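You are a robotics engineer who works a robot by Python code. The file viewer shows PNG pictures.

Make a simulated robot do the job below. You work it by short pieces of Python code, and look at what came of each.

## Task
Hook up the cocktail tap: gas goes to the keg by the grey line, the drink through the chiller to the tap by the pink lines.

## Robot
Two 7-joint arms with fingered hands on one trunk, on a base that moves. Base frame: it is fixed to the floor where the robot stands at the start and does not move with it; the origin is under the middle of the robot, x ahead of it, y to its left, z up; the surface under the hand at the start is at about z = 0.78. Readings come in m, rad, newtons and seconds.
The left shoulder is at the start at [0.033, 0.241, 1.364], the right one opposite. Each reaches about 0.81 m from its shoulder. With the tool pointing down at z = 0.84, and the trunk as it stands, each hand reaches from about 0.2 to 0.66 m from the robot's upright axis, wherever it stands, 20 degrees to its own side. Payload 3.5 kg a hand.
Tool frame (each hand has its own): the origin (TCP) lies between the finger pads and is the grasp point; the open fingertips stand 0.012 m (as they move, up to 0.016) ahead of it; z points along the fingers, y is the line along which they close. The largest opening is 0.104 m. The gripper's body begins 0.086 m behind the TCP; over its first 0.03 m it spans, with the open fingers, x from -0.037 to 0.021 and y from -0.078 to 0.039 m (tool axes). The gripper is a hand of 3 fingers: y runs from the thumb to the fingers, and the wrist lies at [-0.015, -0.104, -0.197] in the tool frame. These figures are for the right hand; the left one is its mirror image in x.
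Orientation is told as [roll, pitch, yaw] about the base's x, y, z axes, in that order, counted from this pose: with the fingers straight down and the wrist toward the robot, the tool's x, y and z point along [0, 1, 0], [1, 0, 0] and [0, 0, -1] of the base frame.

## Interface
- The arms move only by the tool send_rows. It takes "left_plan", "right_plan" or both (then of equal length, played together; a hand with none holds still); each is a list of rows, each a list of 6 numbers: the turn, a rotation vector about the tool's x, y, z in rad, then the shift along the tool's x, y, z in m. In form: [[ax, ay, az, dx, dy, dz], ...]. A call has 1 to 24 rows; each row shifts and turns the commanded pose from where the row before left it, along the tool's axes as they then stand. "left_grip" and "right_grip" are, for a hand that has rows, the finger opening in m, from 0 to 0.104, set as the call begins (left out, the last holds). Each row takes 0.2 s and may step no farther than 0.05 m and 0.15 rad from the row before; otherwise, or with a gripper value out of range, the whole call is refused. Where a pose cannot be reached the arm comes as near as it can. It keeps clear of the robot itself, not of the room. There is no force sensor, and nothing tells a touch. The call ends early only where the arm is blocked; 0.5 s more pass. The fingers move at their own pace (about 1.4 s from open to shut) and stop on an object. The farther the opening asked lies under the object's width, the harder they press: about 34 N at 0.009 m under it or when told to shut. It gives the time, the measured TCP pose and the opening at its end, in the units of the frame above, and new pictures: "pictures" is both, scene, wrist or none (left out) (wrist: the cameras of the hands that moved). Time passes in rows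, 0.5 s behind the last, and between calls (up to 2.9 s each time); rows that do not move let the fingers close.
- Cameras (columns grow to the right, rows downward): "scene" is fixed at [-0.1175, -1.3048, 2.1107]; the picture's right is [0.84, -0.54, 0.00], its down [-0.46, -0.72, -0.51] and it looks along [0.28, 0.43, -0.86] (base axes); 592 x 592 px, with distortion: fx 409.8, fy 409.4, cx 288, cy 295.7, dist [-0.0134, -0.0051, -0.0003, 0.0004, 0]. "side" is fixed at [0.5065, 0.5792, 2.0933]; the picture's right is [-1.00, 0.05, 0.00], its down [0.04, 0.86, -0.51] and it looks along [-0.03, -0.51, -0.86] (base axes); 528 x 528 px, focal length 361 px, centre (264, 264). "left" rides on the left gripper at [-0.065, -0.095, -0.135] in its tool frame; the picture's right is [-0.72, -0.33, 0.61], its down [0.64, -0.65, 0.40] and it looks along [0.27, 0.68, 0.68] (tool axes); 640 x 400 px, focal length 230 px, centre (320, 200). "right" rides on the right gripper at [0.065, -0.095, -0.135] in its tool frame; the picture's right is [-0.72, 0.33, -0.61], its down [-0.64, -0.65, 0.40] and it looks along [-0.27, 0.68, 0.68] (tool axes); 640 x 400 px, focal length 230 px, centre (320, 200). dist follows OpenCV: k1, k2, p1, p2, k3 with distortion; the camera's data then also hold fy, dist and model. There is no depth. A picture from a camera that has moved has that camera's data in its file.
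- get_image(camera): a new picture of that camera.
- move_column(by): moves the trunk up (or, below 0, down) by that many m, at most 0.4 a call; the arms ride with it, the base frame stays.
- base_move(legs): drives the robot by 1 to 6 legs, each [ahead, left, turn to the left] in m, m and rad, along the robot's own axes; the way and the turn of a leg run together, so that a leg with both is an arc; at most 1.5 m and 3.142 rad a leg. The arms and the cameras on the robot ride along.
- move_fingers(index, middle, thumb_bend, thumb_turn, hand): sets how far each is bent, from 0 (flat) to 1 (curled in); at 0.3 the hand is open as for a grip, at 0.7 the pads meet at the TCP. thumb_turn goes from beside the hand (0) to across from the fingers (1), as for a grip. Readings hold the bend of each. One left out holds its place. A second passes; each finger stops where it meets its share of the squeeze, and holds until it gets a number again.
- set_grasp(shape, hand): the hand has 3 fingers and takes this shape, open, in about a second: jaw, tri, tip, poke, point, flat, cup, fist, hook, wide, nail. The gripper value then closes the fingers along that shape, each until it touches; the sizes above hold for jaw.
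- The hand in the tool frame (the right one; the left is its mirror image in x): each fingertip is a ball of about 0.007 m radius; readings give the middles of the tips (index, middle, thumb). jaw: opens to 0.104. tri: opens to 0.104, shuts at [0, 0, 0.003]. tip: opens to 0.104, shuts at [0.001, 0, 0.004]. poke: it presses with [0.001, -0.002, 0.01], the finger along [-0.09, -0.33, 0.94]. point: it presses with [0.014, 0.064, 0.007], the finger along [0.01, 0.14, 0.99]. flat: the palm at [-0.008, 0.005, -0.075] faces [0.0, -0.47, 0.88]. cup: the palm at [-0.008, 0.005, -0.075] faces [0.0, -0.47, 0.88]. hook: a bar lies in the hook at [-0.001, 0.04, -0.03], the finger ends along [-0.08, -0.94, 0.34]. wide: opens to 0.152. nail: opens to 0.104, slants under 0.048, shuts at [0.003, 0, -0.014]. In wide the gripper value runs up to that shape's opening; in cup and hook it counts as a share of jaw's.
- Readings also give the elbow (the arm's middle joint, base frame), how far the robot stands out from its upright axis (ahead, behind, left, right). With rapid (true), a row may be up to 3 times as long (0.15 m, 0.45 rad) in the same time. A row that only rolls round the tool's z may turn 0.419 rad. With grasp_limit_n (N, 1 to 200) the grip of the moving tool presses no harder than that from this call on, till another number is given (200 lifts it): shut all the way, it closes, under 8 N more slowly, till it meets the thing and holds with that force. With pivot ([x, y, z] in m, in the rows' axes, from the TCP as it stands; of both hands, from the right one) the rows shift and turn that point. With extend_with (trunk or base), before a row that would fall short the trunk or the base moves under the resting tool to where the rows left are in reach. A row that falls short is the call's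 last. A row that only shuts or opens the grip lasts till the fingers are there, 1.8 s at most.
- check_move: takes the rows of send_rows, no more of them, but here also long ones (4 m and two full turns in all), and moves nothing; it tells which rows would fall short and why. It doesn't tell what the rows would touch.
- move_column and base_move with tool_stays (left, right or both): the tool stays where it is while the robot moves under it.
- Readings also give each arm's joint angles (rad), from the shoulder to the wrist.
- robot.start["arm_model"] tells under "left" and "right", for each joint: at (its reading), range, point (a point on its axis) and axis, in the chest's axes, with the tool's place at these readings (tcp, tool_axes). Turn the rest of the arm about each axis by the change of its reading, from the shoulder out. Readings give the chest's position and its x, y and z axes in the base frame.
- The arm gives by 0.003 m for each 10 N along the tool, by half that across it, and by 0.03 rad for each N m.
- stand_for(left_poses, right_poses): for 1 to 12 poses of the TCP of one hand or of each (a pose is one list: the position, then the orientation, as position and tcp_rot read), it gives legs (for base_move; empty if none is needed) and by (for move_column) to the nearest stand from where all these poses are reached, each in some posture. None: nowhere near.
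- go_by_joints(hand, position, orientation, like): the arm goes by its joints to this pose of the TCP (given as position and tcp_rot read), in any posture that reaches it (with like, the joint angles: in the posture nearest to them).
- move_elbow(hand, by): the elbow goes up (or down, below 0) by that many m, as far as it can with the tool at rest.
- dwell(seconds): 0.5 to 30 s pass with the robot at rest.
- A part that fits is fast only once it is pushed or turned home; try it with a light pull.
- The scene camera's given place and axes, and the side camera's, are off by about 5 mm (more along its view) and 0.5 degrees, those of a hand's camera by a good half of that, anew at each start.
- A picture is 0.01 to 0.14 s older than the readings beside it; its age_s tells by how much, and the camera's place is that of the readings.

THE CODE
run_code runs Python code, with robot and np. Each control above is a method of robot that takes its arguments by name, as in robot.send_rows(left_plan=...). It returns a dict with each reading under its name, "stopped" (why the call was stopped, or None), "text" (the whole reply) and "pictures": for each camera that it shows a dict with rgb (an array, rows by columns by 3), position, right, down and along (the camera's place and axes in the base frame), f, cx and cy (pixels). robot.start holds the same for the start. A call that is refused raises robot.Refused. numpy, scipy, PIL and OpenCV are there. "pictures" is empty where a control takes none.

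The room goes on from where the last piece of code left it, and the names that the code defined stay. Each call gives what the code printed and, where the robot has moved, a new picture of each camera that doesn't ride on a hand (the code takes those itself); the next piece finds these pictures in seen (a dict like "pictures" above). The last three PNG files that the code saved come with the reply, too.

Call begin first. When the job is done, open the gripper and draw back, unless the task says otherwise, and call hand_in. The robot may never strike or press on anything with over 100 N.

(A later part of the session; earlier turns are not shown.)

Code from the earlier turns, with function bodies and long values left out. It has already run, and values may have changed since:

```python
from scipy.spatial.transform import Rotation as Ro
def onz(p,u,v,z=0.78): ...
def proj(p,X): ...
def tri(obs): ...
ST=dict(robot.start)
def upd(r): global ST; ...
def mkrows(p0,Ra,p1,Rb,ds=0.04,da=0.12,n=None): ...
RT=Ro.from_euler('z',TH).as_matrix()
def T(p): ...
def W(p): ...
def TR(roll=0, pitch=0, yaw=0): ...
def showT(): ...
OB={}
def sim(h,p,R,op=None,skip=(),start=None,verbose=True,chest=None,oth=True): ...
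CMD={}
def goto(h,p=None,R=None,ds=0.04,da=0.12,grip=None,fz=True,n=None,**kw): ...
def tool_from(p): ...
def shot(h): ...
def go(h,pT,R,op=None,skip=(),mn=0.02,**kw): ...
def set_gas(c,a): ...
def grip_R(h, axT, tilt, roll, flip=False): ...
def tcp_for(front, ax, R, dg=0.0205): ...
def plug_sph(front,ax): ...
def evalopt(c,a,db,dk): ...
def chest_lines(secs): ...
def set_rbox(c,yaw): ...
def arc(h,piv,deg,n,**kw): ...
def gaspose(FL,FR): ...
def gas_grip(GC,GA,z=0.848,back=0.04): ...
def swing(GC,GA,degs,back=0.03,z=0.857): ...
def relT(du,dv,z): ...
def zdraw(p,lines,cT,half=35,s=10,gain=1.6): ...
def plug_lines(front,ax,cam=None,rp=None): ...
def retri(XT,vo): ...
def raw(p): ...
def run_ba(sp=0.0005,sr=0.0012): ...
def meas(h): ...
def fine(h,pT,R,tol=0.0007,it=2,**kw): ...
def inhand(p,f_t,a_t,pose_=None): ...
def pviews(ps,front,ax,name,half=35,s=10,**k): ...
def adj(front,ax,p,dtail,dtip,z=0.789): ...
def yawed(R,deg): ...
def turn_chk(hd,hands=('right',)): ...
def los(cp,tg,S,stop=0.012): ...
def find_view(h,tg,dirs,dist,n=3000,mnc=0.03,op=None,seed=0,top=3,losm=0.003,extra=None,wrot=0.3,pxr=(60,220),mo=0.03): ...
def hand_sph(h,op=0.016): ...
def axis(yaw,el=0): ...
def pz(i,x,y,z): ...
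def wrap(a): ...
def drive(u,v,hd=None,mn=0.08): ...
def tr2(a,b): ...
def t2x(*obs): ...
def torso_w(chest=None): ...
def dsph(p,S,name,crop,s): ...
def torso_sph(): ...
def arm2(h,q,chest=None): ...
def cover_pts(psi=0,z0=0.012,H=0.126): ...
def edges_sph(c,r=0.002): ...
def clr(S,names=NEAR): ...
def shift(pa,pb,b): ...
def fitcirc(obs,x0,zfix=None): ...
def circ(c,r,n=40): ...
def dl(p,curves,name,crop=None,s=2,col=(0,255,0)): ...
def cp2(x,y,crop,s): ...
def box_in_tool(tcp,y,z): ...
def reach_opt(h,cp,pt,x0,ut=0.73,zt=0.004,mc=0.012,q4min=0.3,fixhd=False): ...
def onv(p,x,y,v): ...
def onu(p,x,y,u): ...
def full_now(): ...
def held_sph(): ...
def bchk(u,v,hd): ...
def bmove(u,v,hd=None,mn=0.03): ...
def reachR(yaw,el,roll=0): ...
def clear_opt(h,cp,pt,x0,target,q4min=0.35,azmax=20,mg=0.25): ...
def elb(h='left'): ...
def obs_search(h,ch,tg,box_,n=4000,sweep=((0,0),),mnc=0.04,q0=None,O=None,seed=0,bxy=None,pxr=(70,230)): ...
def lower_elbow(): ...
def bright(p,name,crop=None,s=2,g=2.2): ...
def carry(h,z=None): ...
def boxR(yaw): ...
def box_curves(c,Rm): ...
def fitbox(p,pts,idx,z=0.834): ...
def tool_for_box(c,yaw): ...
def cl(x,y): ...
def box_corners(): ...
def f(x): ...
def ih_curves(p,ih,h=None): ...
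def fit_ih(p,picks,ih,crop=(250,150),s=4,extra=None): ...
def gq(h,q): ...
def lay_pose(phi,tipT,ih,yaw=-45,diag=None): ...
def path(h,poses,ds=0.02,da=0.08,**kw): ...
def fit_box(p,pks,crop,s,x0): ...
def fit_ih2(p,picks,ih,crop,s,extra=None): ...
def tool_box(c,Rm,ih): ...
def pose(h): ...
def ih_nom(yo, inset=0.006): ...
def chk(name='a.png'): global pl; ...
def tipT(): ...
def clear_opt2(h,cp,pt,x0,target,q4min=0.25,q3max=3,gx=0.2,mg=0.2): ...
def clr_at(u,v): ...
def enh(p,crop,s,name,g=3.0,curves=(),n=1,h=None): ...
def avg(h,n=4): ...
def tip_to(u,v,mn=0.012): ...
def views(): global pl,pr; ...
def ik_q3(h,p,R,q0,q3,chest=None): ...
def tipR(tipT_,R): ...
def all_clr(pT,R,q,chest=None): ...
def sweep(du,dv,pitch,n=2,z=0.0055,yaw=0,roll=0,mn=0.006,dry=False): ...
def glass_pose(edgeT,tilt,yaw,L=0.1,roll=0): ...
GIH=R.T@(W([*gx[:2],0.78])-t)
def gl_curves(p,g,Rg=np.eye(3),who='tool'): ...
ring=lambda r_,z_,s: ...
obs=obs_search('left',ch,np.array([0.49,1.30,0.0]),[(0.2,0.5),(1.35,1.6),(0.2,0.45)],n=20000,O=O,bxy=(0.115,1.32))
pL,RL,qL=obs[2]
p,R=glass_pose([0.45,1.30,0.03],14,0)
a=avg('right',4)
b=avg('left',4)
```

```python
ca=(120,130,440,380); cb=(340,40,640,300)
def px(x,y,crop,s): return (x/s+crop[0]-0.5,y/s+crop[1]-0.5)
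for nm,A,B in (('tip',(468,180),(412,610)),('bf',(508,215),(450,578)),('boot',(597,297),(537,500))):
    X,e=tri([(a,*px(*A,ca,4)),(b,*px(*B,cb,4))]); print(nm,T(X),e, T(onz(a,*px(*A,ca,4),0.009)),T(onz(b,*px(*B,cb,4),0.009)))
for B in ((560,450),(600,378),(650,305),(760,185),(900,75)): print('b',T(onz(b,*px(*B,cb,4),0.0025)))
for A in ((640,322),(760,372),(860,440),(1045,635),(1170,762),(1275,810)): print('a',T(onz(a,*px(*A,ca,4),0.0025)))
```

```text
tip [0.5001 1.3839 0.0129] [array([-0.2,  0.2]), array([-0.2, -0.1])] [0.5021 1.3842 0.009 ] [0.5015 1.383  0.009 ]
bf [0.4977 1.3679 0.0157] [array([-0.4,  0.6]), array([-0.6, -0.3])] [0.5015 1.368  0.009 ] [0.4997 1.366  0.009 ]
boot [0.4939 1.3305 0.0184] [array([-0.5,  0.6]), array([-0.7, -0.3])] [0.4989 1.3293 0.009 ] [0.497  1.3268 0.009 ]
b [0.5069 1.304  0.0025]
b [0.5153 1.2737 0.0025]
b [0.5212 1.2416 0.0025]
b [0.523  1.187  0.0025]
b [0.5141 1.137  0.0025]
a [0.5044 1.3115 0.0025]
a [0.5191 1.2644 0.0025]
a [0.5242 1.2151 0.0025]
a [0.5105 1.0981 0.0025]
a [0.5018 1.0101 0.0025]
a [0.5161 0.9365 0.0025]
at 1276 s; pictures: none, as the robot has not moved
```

```python
from scipy.ndimage import map_coordinates
def footfit(p,who='tool',angs=np.radians(np.arange(0,360,6)),g0=None,rng=5):
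    # edge points of pink foot, fit tool-frame centre
    t,R=p[who]; im=p['rgb'].astype(float); f=(im[...,2]+0.5)/(im[...,1]+0.5)
    g0=GIH if g0 is None else g0
    c=proj(p,t+R@g0); pts=[]
    for an in angs:
        e=proj(p,t+R@(g0+0.035*np.array([np.cos(an),np.sin(an),0]))); d=(e-c)/np.linalg.norm(e-c)
        s=np.arange(-rng,rng+0.01,0.25); P=e[None]+s[:,None]*d
        v=map_coordinates(im[...,2],[P[:,1],P[:,0]],order=1)
        hi=v[:6].mean(); lo=v[-6:].mean()
        if hi-lo<8: continue
        pts.append((an,s[0]+0.25*np.clip((v-lo)/(hi-lo),0,1).sum()-0.125))
    return np.array(pts)
ANG=np.radians(np.arange(0,360,10))
def ff(p):
    r=footfit(p,angs=ANG); return {int(round(np.degrees(x))):round(y,2) for x,y in r}
print(ff(a))
for z in (0.012,0.004,0.002):
    p,R=glass_pose([0.472,1.315,z],14,0,L=0.101)
    goto('right',W(p),R,ds=0.006)
    upd(robot.dwell(seconds=0.5)); a=avg('right',4); print(z,ff(a)); t,Rm=a['tool']; print('edge',T(t+Rm@(GIH+[0,0.035,0])))
b=avg('left',4)
enh(a,ca,4,'a.png',g=2.0,curves=gl_curves(a,GIH))
enh(b,(420,120,620,280),6,'b.png',g=2.0,curves=gl_curves(b,GIH,who='oth'))
```

```text
{0: np.float64(1.57), 10: np.float64(1.43), 20: np.float64(1.46), 30: np.float64(1.74), 40: np.float64(1.96), 50: np.float64(1.69), 200: np.float64(-0.73), 210: np.float64(-0.95), 220: np.float64(-1.37), 230: np.float64(-1.47), 240: np.float64(-1.53), 250: np.float64(-1.16), 260: np.float64(-0.9), 270: np.float64(-0.49), 280: np.float64(-0.41), 290: np.float64(-0.27), 300: np.float64(-0.01), 310: np.float64(0.29), 320: np.float64(0.64), 330: np.float64(0.88), 340: np.float64(1.04), 350: np.float64(1.41)}
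right T [0.4631 1.3148 0.1193] err mm [ 0.6 -0.2  0.8] fk [1.2 0.6 2.4] rot [ 0. -2.  1.] open 0.0813
0.012 {0: np.float64(1.37), 10: np.float64(1.11), 20: np.float64(1.05), 30: np.float64(1.36), 40: np.float64(1.45), 50: np.float64(1.36), 200: np.float64(-0.73), 210: np.float64(-0.7), 220: np.float64(-0.9), 230: np.float64(-0.88), 240: np.float64(-0.55), 250: np.float64(-0.43), 260: np.float64(-0.3), 270: np.float64(0.04), 280: np.float64(0.2), 290: np.float64(0.32), 300: np.float64(0.5), 310: np.float64(0.64), 320: np.float64(0.65), 330: np.float64(1.33), 350: np.float64(1.18)}
edge [0.4727 1.3149 0.0135]
right T [0.4625 1.314  0.1112] err mm [ 0.  -1.   0.7] fk [-0.5 -0.2  2.7] rot [-0. -2. -1.] open 0.0814
0.004 {40: np.float64(4.1), 50: np.float64(2.36), 200: np.float64(-2.58), 220: np.float64(-4.04), 230: np.float64(-3.76), 240: np.float64(-3.4), 250: np.float64(-2.57), 260: np.float64(-1.47), 270: np.float64(-0.13), 280: np.float64(0.79), 290: np.float64(1.6), 300: np.float64(2.5), 310: np.float64(3.19), 320: np.float64(3.53), 330: np.float64(2.89)}
edge [0.4724 1.314  0.0054]
right T [0.4625 1.3145 0.1102] err mm [ 0.  -0.5  1.7] fk [-0.1 -0.4  2.7] rot [-0. -0. -1.] open 0.0814
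0.002 {0: np.float64(3.99), 10: np.float64(3.91), 30: np.float64(3.79), 40: np.float64(3.66), 50: np.float64(2.84), 190: np.float64(2.2), 200: np.float64(-3.41), 210: np.float64(-3.55), 220: np.float64(-3.5), 230: np.float64(-3.25), 240: np.float64(-2.95), 250: np.float64(-2.42), 260: np.float64(-1.61), 270: np.float64(-0.69), 280: np.float64(0.03), 290: np.float64(0.59), 300: np.float64(1.24), 310: np.float64(1.91), 320: np.float64(2.39), 330: np.float64(2.73), 350: np.float64(3.68)}
edge [0.4728 1.3137 0.0038]
at 1281 s; pictures: scene, side, a.png, b.png
```

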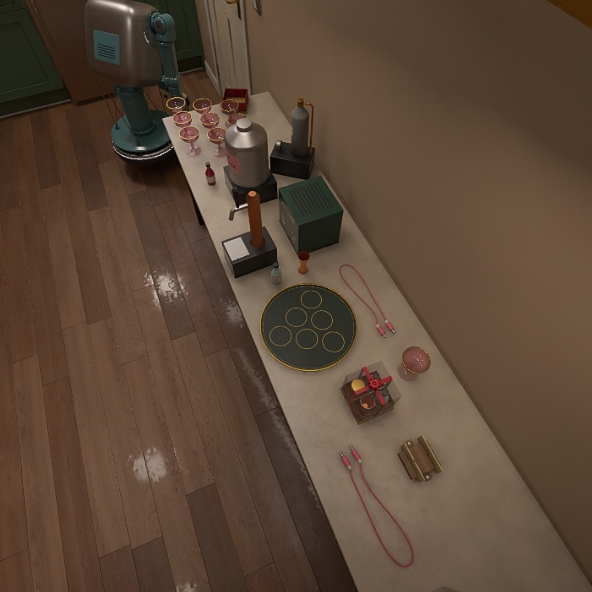

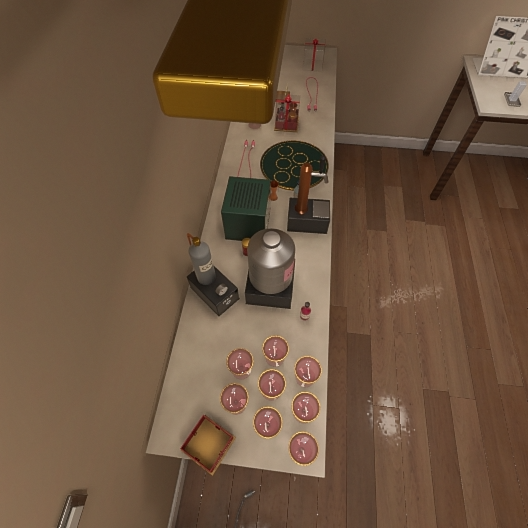

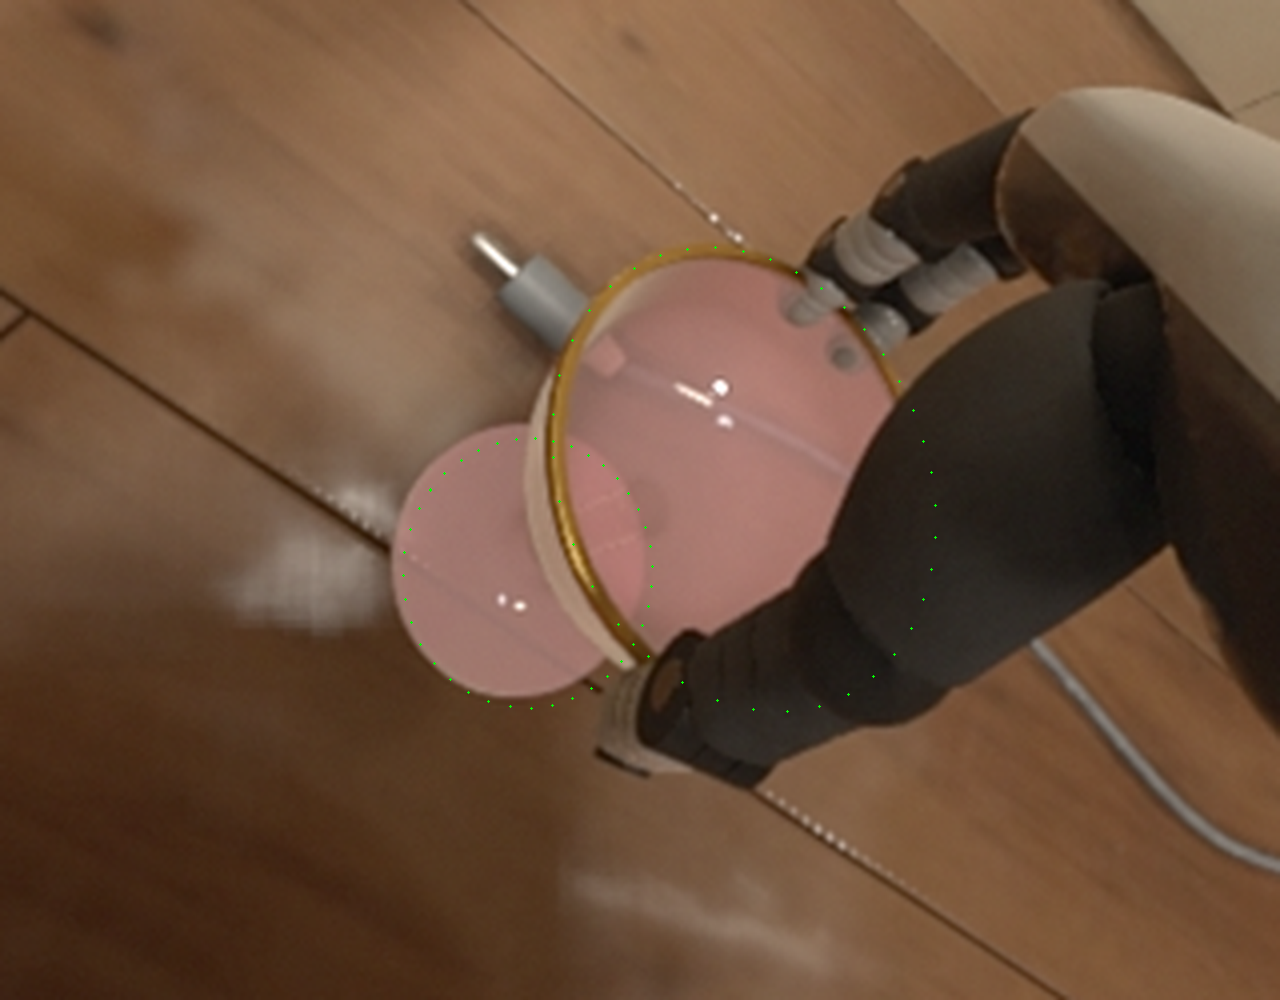

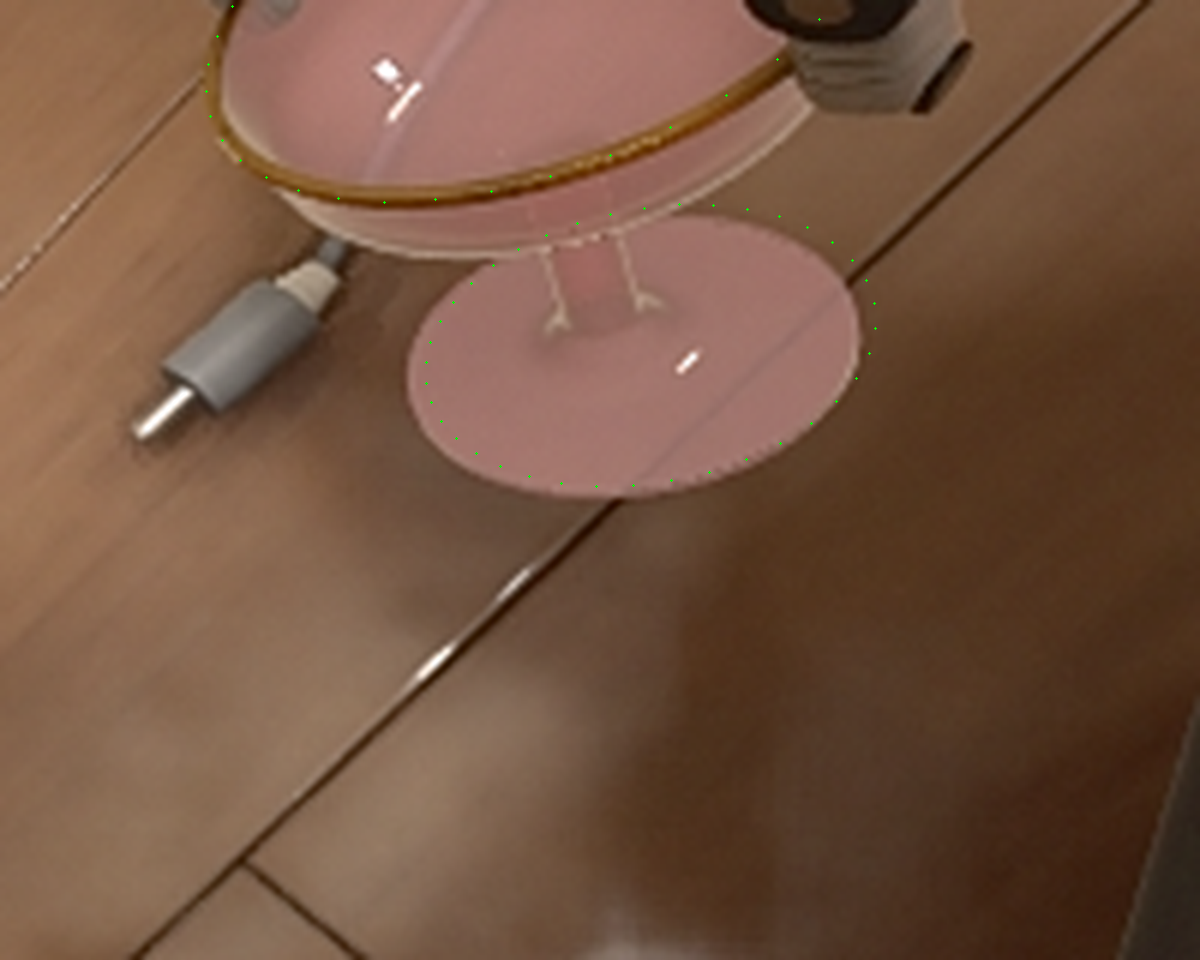

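```python
X,e=tri([(a,*px(25,315,ca,4)),(b,*px(243,859,(420,120),6))]); print('joint',T(X),e)
X,e=tri([(a,*px(477,238,ca,4)),(b,*px(138,434,(420,120),6))]); print('tip',T(X),e)
def foot_ih(p,who='tool',g0=None):
    g=(GIH if g0 is None else np.array(g0)).copy()
    for it in range(3):
        r=footfit(p,who,angs=np.radians(np.r_[np.arange(205,415,5)]),g0=g,rng=6 if it==0 else 4)
        t,R=p[who]; c=proj(p,t+R@g); A=[]
        for an,_ in r:
            P=g+0.035*np.array([np.cos(an),np.sin(an),0]); e=proj(p,t+R@P); d=(e-c)/np.linalg.norm(e-c)
            A.append([d@(proj(p,t+R@(P+dd))-e)/0.001 for dd in np.eye(3)[:2]*0.001]+[1])
        s=np.linalg.lstsq(np.array(A),r[:,1],rcond=None)[0]; g[:2]+=s[:2]
    return g,s[2]
def rawshot(h,n=3):
    p=avg(h,n); t,R=tool_from(p); p['tc']=(t,R); return p
a=rawshot('right'); print(foot_ih(a,'tc'))
p,R=glass_pose([0.472,1.319,0.002],14,0,L=0.101)
goto('right',W(p),R,ds=0.001,fz=False); upd(robot.dwell(seconds=0.5))
a=rawshot('right'); print(foot_ih(a,'tc'))
```

```text
joint [ 0.4219  1.4458 -0.0016] [array([ 0.1, -0.3]), array([0.2, 0.1])]
tip [0.5026 1.3822 0.0068] [array([ 0.1, -0.2]), array([0.1, 0.1])]
(array([0.0051, 0.0011, 0.101 ]), np.float64(0.40975790866406303))
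right T [0.4621 1.3189 0.1097] err mm [-0.4 -0.1  1.2] fk [0.5 0.7 2.4] rot [-0. -2. -1.] open 0.0814
(array([0.0051, 0.0011, 0.101 ]), np.float64(0.42083958173549435))
at 1282 s; pictures: scene, side
```

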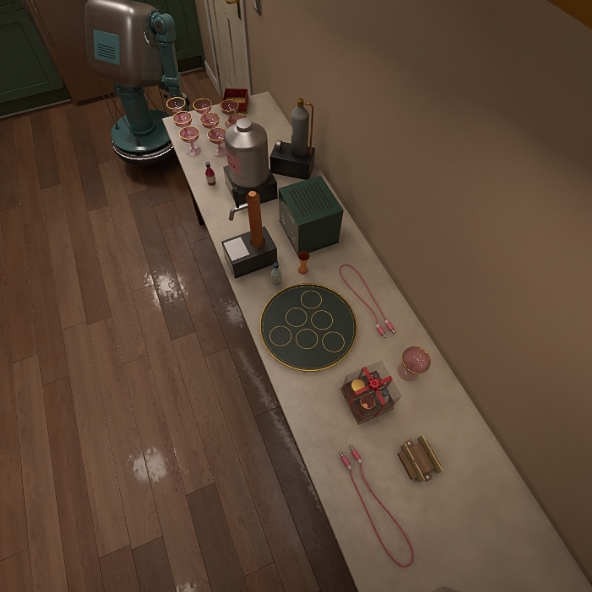

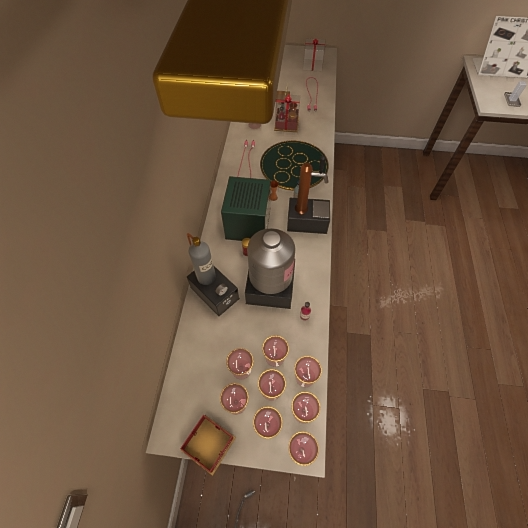

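```python
GIH0=GIH.copy()
def edge_now(p,g):
    t,Rm=p['tool']; return T(t+Rm@(g+[0,0.035,0]))
g=np.array([0.0051,0.0011,0.101]); v=1.319
for z in (0.001,0.0,-0.001,-0.002):
    p,R=glass_pose([0.472,v,z],14,0,L=0.101); goto('right',W(p),R,ds=0.0005,fz=False)
    a=rawshot('right',2); g1,_=foot_ih(a,'tc',g)
    v+=0.002
    p,R=glass_pose([0.472,v,z],14,0,L=0.101); goto('right',W(p),R,ds=0.001,fz=False)
    a=rawshot('right',2); g2,_=foot_ih(a,'tc',g1); print(z,g1,g2,edge_now(a,g2),ST['right_joint angles'])
    if np.linalg.norm(g2-g)>0.0006: g=g2; break
    g=g2
```

```text
right T [0.4635 1.317  0.1069] err mm [ 1.  -2.  -0.6] fk [ 0.7 -0.2  1.5] rot [-0. -2. -1.] open 0.0814
right T [0.4629 1.3197 0.1077] err mm [ 0.4 -1.3  0.2] fk [-0.1 -0.7  1.3] rot [-0. -0. -1.] open 0.0814
0.001 [0.0051 0.0011 0.101 ] [0.0052 0.0011 0.101 ] [0.4731 1.3248 0.0014] [0.262, 0.04, -0.346, 0.553, -1.265, -0.419, 2.307]
right T [0.463  1.3205 0.106 ] err mm [ 0.5 -0.5 -0.5] fk [-0.   0.6  1.6] rot [-0. -0. -1.] open 0.0814
right T [0.4629 1.3218 0.107 ] err mm [ 0.4 -1.2  0.5] fk [-0.3  0.4  2. ] rot [-0. -0. -1.] open 0.0814
0.0 [0.0052 0.0011 0.101 ] [0.0051 0.0011 0.101 ] [0.4728 1.3274 0.001 ] [0.269, 0.035, -0.347, 0.545, -1.267, -0.421, 2.309]
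right T [0.4636 1.3246 0.106 ] err mm [1.2 1.6 0.5] fk [0.4 0.3 2. ] rot [-0. -2. -1.] open 0.0813
right T [0.4628 1.3252 0.1064] err mm [0.3 0.2 0.9] fk [1.  0.6 2. ] rot [-0. -0. -1.] open 0.0813
-0.001 [0.0033 0.0007 0.101 ] [0.0026 0.0006 0.101 ] [ 0.4732  1.3277 -0.0001] [0.284, 0.031, -0.353, 0.522, -1.279, -0.421, 2.33]
at 1287 s; pictures: scene, side
```

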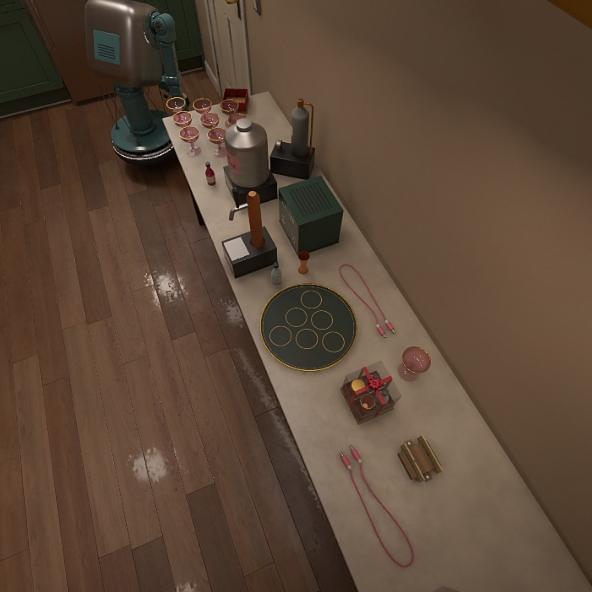

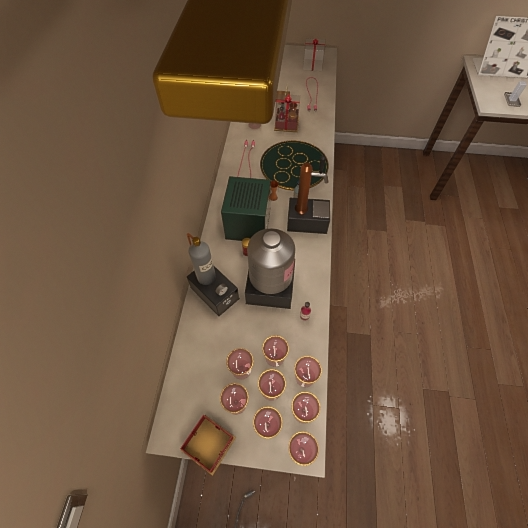

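```python
g=np.array([0.0026,0.0006,0.101]); ZC=0.0002
def slide(u,v,z=None,tilt=14,yaw=0,ds=0.0015,da=0.01):
    z=ZC if z is None else z
    R=TR(0,0,yaw)@Ro.from_rotvec([np.radians(tilt),0,0]).as_matrix()
    p=np.array([u,v,z])-RT.T@R@np.array([g[0],0.035+g[1],0.101])
    return goto('right',W(p),R,ds=ds,da=da,fz=False)
def look2(n=3,cb=(420,120,620,280),s=6):
    global a,b,g
    a=rawshot('right',n); g,_=foot_ih(a,'tc',g); b=avg('left',n); print('g',g,'edge',edge_now(a,g))
    enh(a,(180,160,380,320),6,'a.png',g=2.0,curves=gl_curves(a,g,who='tc')[:1])
    enh(b,cb,s,'b.png',g=2.0)
slide(0.473,1.3275,ds=0.0005)
slide(0.485,1.313)
slide(0.500,1.311)
look2()
```

```text
right T [0.462  1.3266 0.1077] err mm [-0.9  1.7  0.9] fk [0.3 2.3 2.4] rot [ 0. -2.  1.] open 0.0813
right T [0.4753 1.3105 0.1073] err mm [0.4 0.1 0.5] fk [0.6 0.7 1.3] rot [-0. -2. -1.] open 0.0814
right T [0.49   1.308  0.1074] err mm [ 0.1 -0.4  0.6] fk [-0.1  0.6  1.2] rot [-0. -0. -1.] open 0.0814
g [0.0043 0.0011 0.101 ] edge [0.5005 1.3122 0.0005]
at 1294 s; pictures: scene, side, a.png, b.png
```

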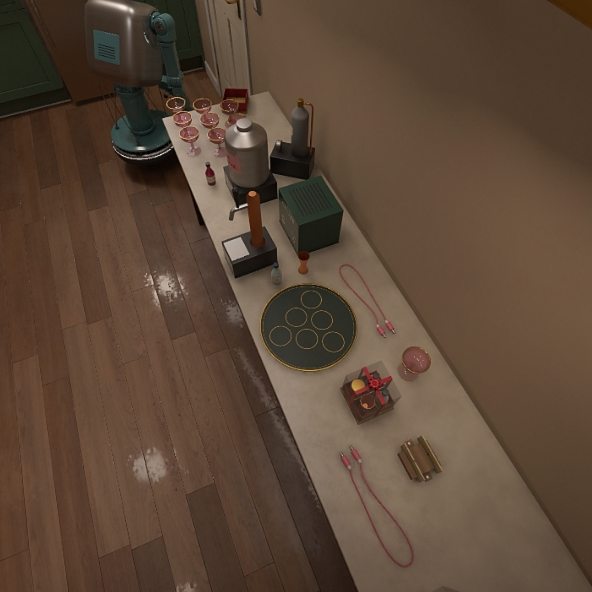

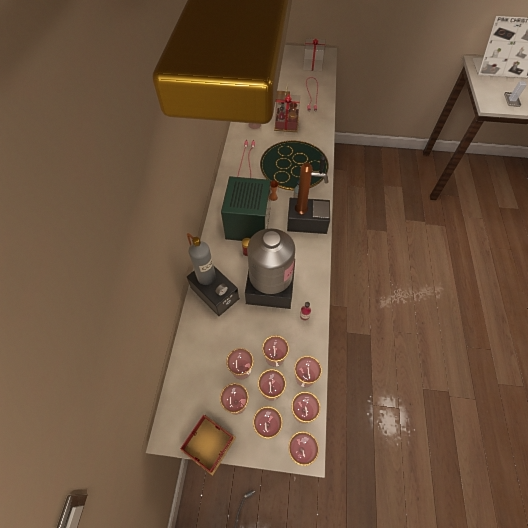

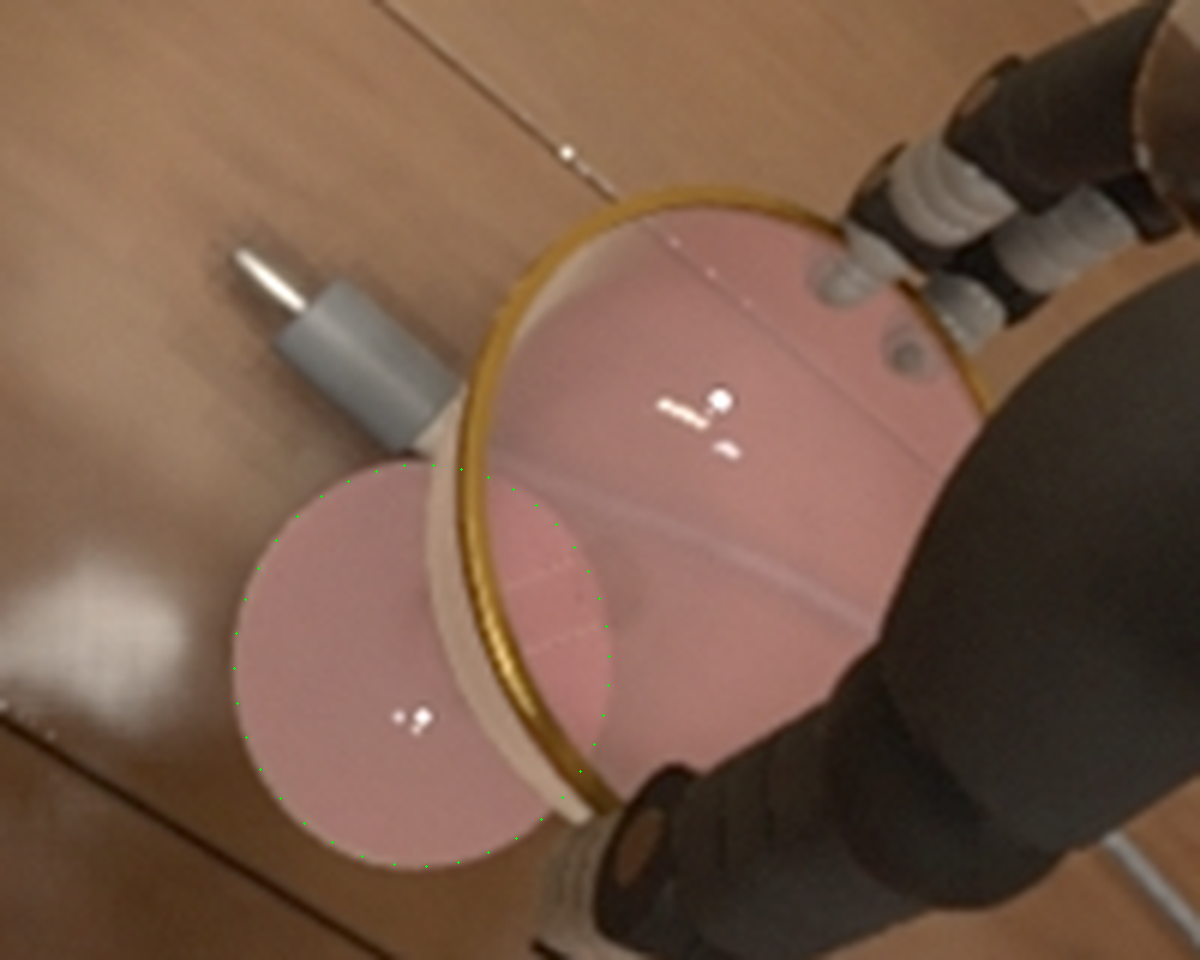

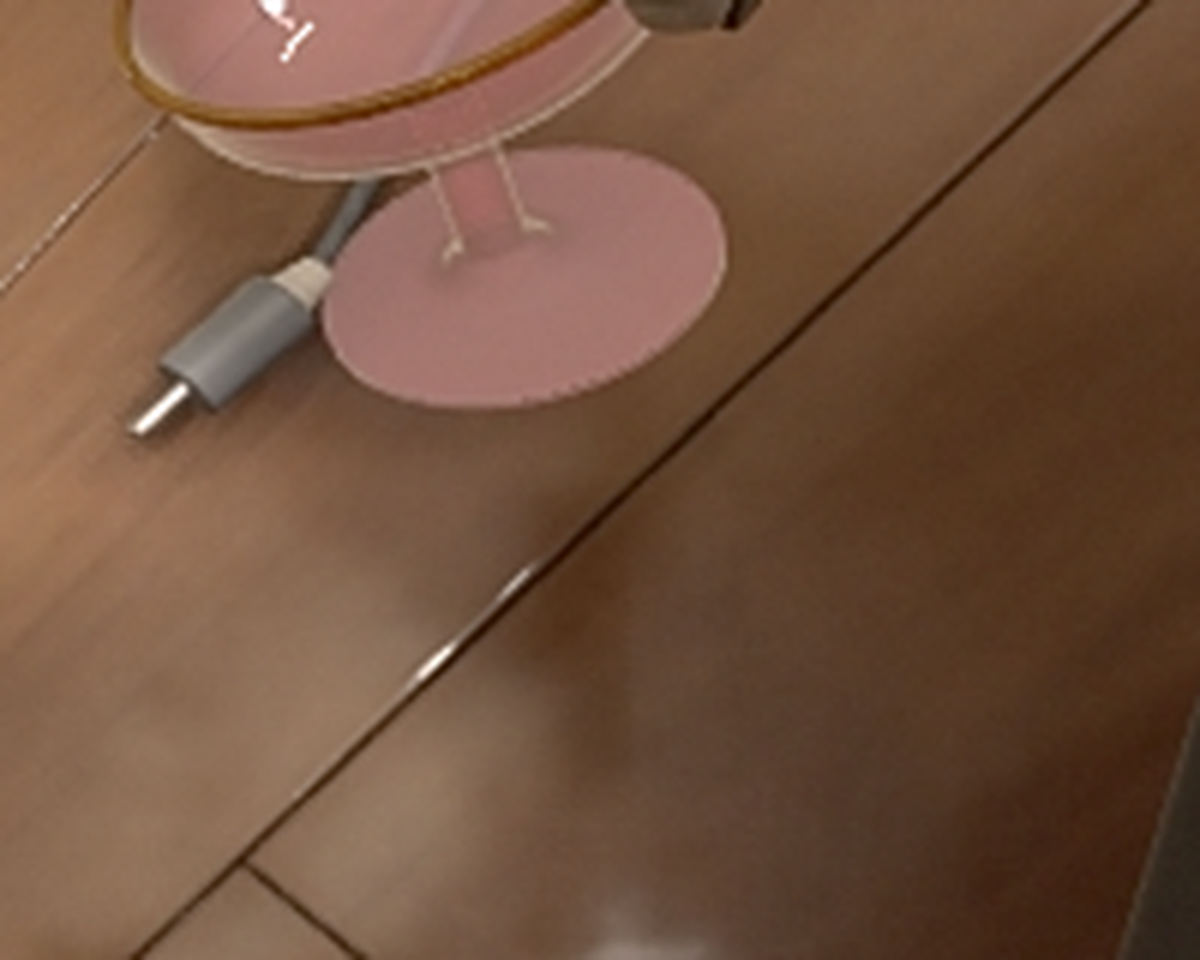

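```python
slide(0.511,1.305,ds=0.001)
look2()
```

```text
right T [0.4995 1.3025 0.1057] err mm [-0.9  1.7 -1.2] fk [-1.1  3.1  1.5] rot [-0. -2. -1.] open 0.0809
g [0.0017 0.0012 0.101 ] edge [0.5104 1.3045 0.0003]
at 1297 s; pictures: scene, side, a.png, b.png
```

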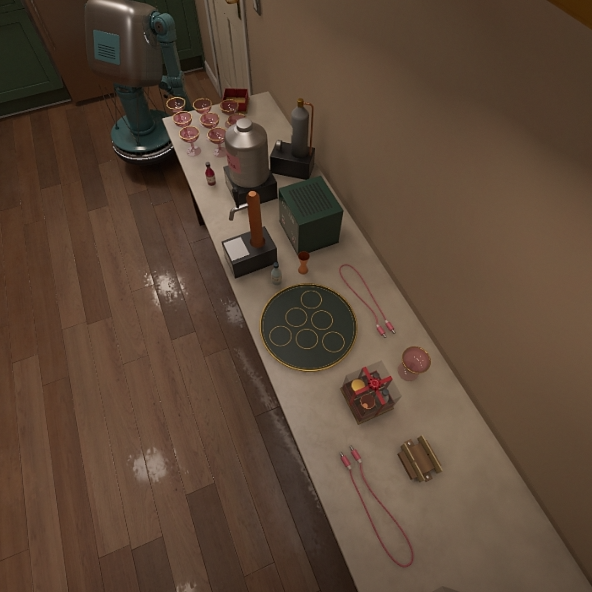

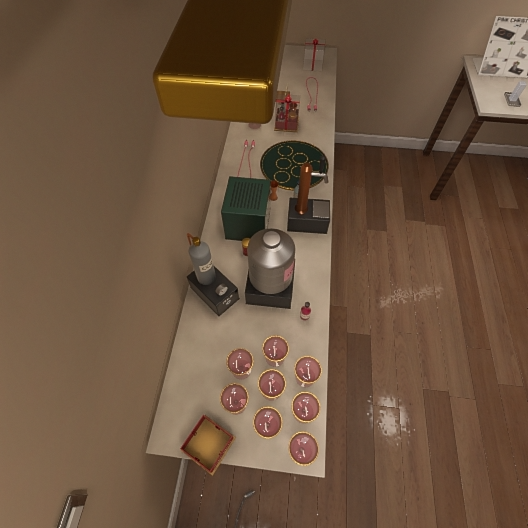

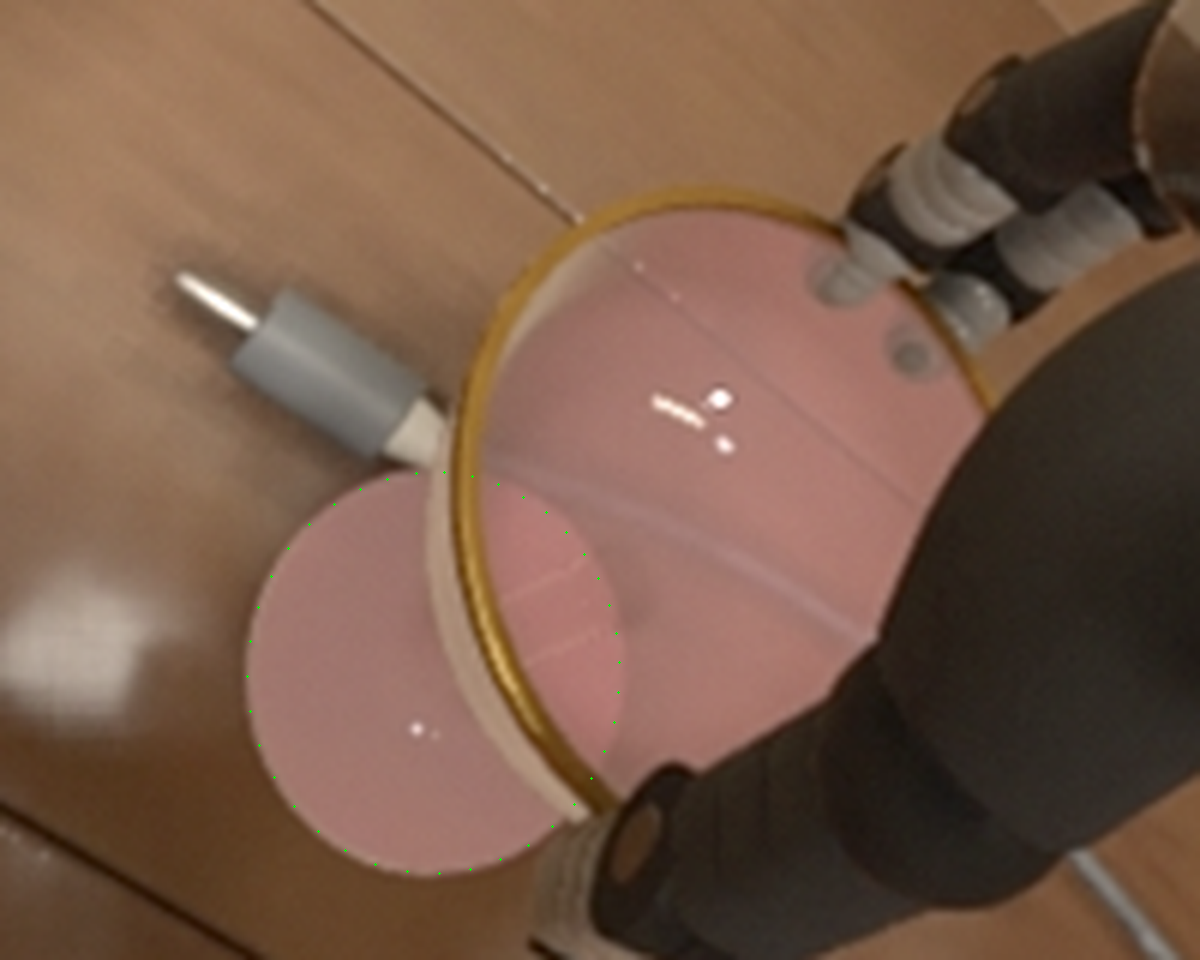

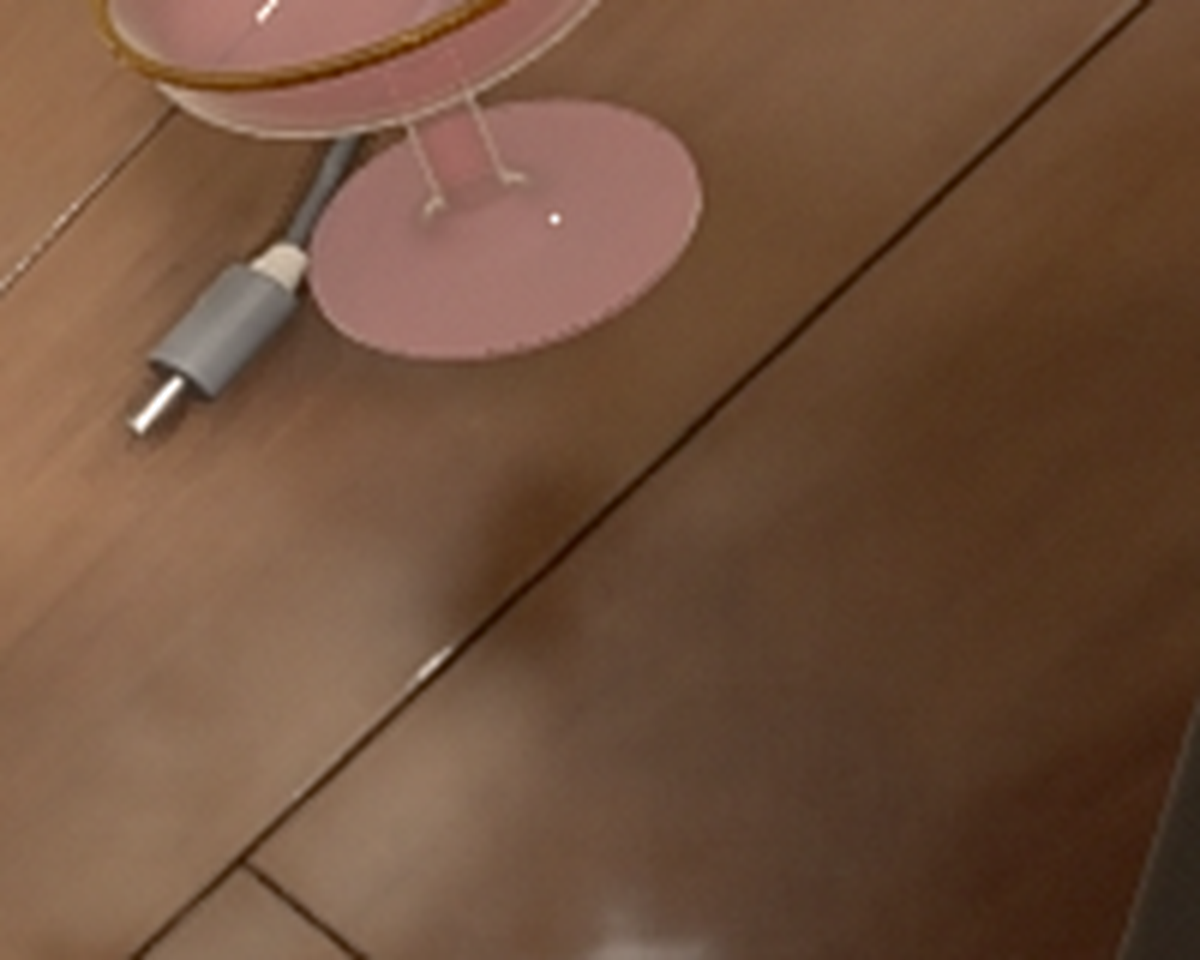

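```python
CA=(180,160,380,320); CB=(420,120,620,280)
t,Rm=a['tool']; cen=t+Rm@g
def infoot(X): 
    d=Rm.T@(X-cen); return np.r_[d[:2],-d[2],np.hypot(*d[:2])]*1000
for nm,A,B in (('tip',(180,277),(135,432)),('boot',(452,455),(293,247))):
    X,e=tri([(a,*px(*A,CA,6)),(b,*px(*B,CB,6))]); print(nm,T(X),e,infoot(X).round(1))
for z in (0.003,0.006,0.009):
    print('z',z)
    for B in ((293,247),(312,208),(330,175),(348,140)): X=onz(b,*px(*B,CB,6),z); print(' b',T(X),infoot(X).round(1))
    for A in ((510,470),(570,490),(650,522),(750,570)): X=onz(a,*px(*A,CA,6),z); print(' a',T(X),infoot(X).round(1))
enh(a,(225,215,305,275),15,'a.png',g=2.2); enh(b,(450,130,530,190),15,'b.png',g=2.2)
```

```text
tip [0.5031 1.3824 0.0077] [array([ 0. , -0.1]), array([0.1, 0. ])] [77.9 26.1  5.3 82.2]
boot [0.5058 1.326  0.0112] [array([ 0. , -0.1]), array([0., 0.])] [21.5 27.9  9.5 35.2]
z 0.003
 b [0.5097 1.3226 0.003 ] [18.1 33.7  2.4 38.2]
 b [0.5133 1.3119 0.003 ] [ 7.4 37.1  3.3 37.9]
 b [0.5159 1.3026 0.003 ] [-1.9 39.7  3.9 39.8]
 b [0.519  1.2927 0.003 ] [-11.7  42.7   4.7  44.3]
 a [0.5123 1.3137 0.003 ] [ 9.2 36.2  3.  37.3]
 a [0.5163 1.3015 0.003 ] [-3.  40.1  4.  40.2]
 a [0.521  1.2838 0.003 ] [-20.6  44.7   5.2  49.2]
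 a [0.526  1.2595 0.003 ] [-44.9  49.5   6.4  66.9]
z 0.006
 b [0.5083 1.3238 0.006 ] [19.4 31.6  5.  37. ]
 b [0.5118 1.3132 0.006 ] [ 8.7 35.   5.8 36.1]
 b [0.5145 1.304  0.006 ] [-0.5 37.6  6.5 37.6]
 b [0.5175 1.2942 0.006 ] [-10.2  40.5   7.2  41.8]
 a [0.5114 1.3143 0.006 ] [ 9.8 34.6  5.8 36. ]
 a [0.5154 1.3023 0.006 ] [-2.2 38.5  6.7 38.6]
 a [0.5201 1.2848 0.006 ] [-19.7  43.1   7.9  47.3]
 a [0.525  1.2607 0.006 ] [-43.7  47.8   9.   64.8]
z 0.009
 b [0.5069 1.3251 0.009 ] [20.6 29.5  7.6 36. ]
 b [0.5104 1.3145 0.009 ] [10.1 32.9  8.4 34.4]
 b [0.513  1.3054 0.009 ] [ 0.9 35.4  9.  35.5]
 b [0.516  1.2957 0.009 ] [-8.7 38.4  9.8 39.3]
 a [0.5106 1.3149 0.009 ] [10.5 33.1  8.5 34.7]
 a [0.5145 1.303  0.009 ] [-1.4 36.9  9.4 37. ]
 a [0.5192 1.2858 0.009 ] [-18.7  41.4  10.5  45.5]
 a [0.524 1.262 0.009] [-42.5  46.1  11.7  62.7]
at 1297 s; pictures: a.png, b.png
```

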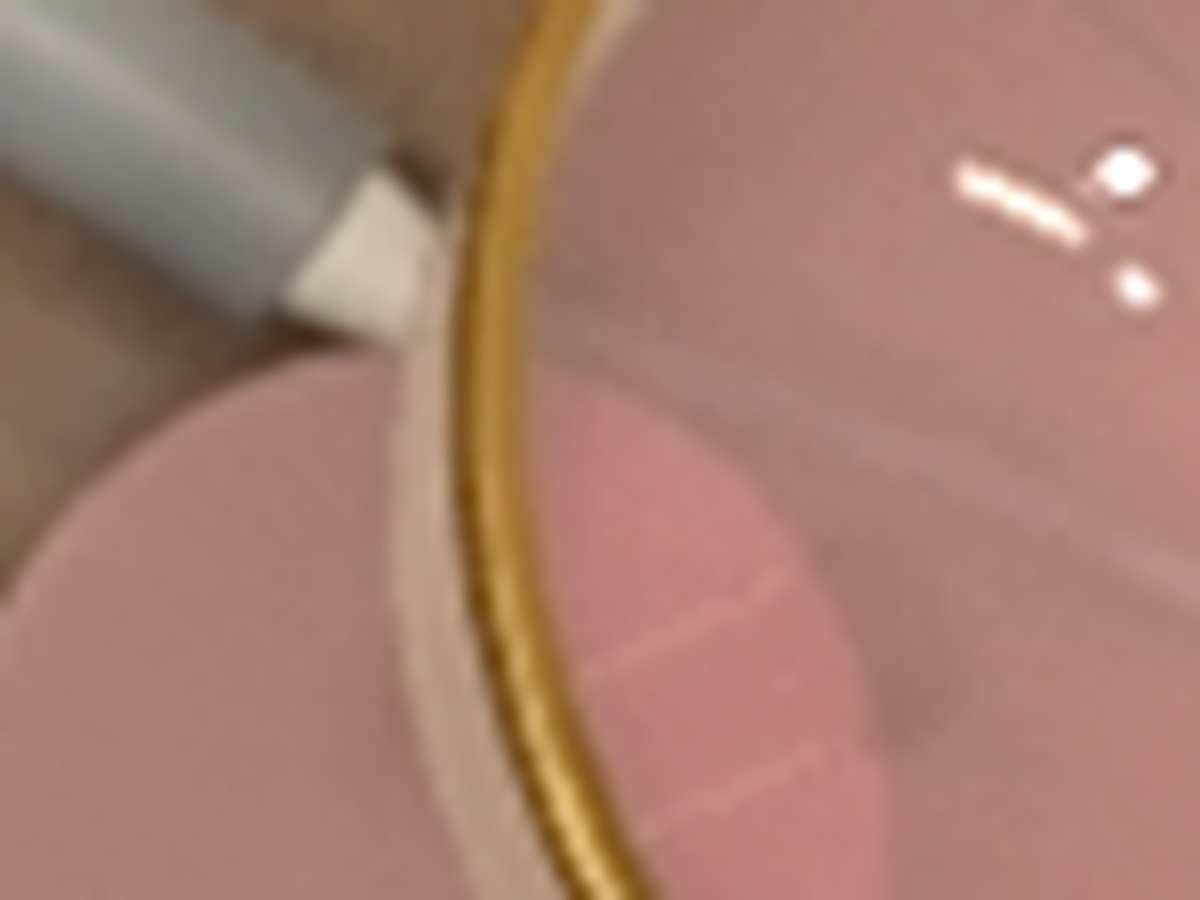

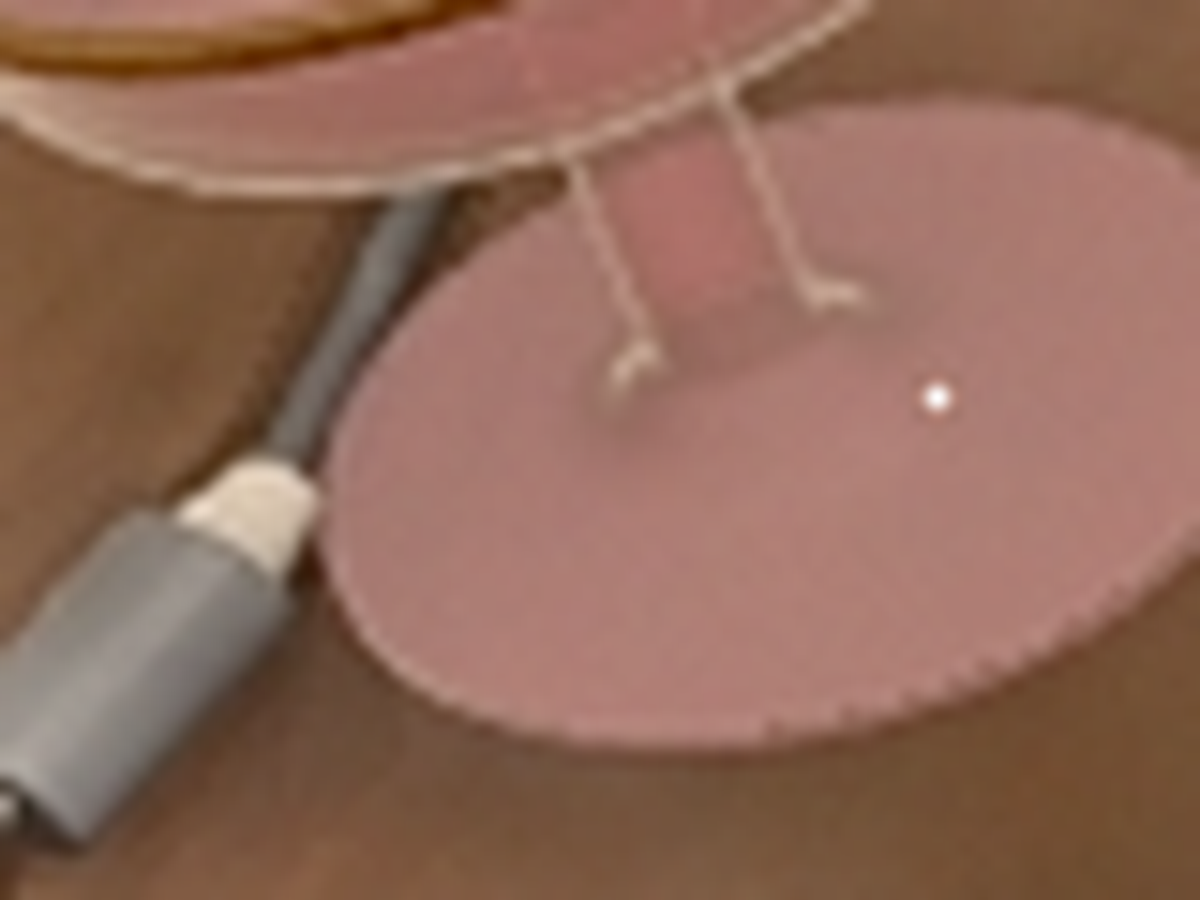

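```python
def gpose(u,v,z,tilt=14,yaw=0,spin=0,gg=None):
    gg=g if gg is None else gg
    R1=TR(0,0,yaw)@Ro.from_rotvec([np.radians(tilt),0,0]).as_matrix()
    cen=np.array([u,v,z])-RT.T@R1@np.array([0,0.035,0])
    R=R1@Ro.from_rotvec([0,0,np.radians(spin)]).as_matrix()
    return cen-RT.T@R@np.array([gg[0],gg[1],0.101]),R
def saw(e0,e1,n,amp=12,z=None,tilt=14,yaw=0,da=0.03):
    z=ZC if z is None else z; e0=np.array(e0);e1=np.array(e1); P=[]
    sp=[amp*(-1)**i for i in range(n)]+[0]; tt=np.cumsum([0.5]+[1]*(n-1)+[0.5])/n
    for s,t in zip(sp,tt): P.append(gpose(*(e0+t*(e1-e0)),z,tilt,yaw,s))
    return path('right',P,ds=0.0015,da=da)
print(T(CMD['right'][0]),gpose(0.511,1.3024,ZC)[0])
saw((0.511,1.3024),(0.517,1.300),4)
look2(cb=(440,110,560,210),s=10)
```

```text
[0.5004 1.3007 0.1069] [0.5003 1.3007 0.107 ]
right T [0.505  1.2973 0.1047] err mm [-1.3 -1.  -2.3] rot [ 3. -0. -2.] q [0.305, 0.101, -0.293, 0.508, -1.272, -0.325, 2.304]
g [0.0009 0.0011 0.101 ] edge [ 0.5156  1.299  -0.0015]
at 1309 s; pictures: scene, side, a.png, b.png
```

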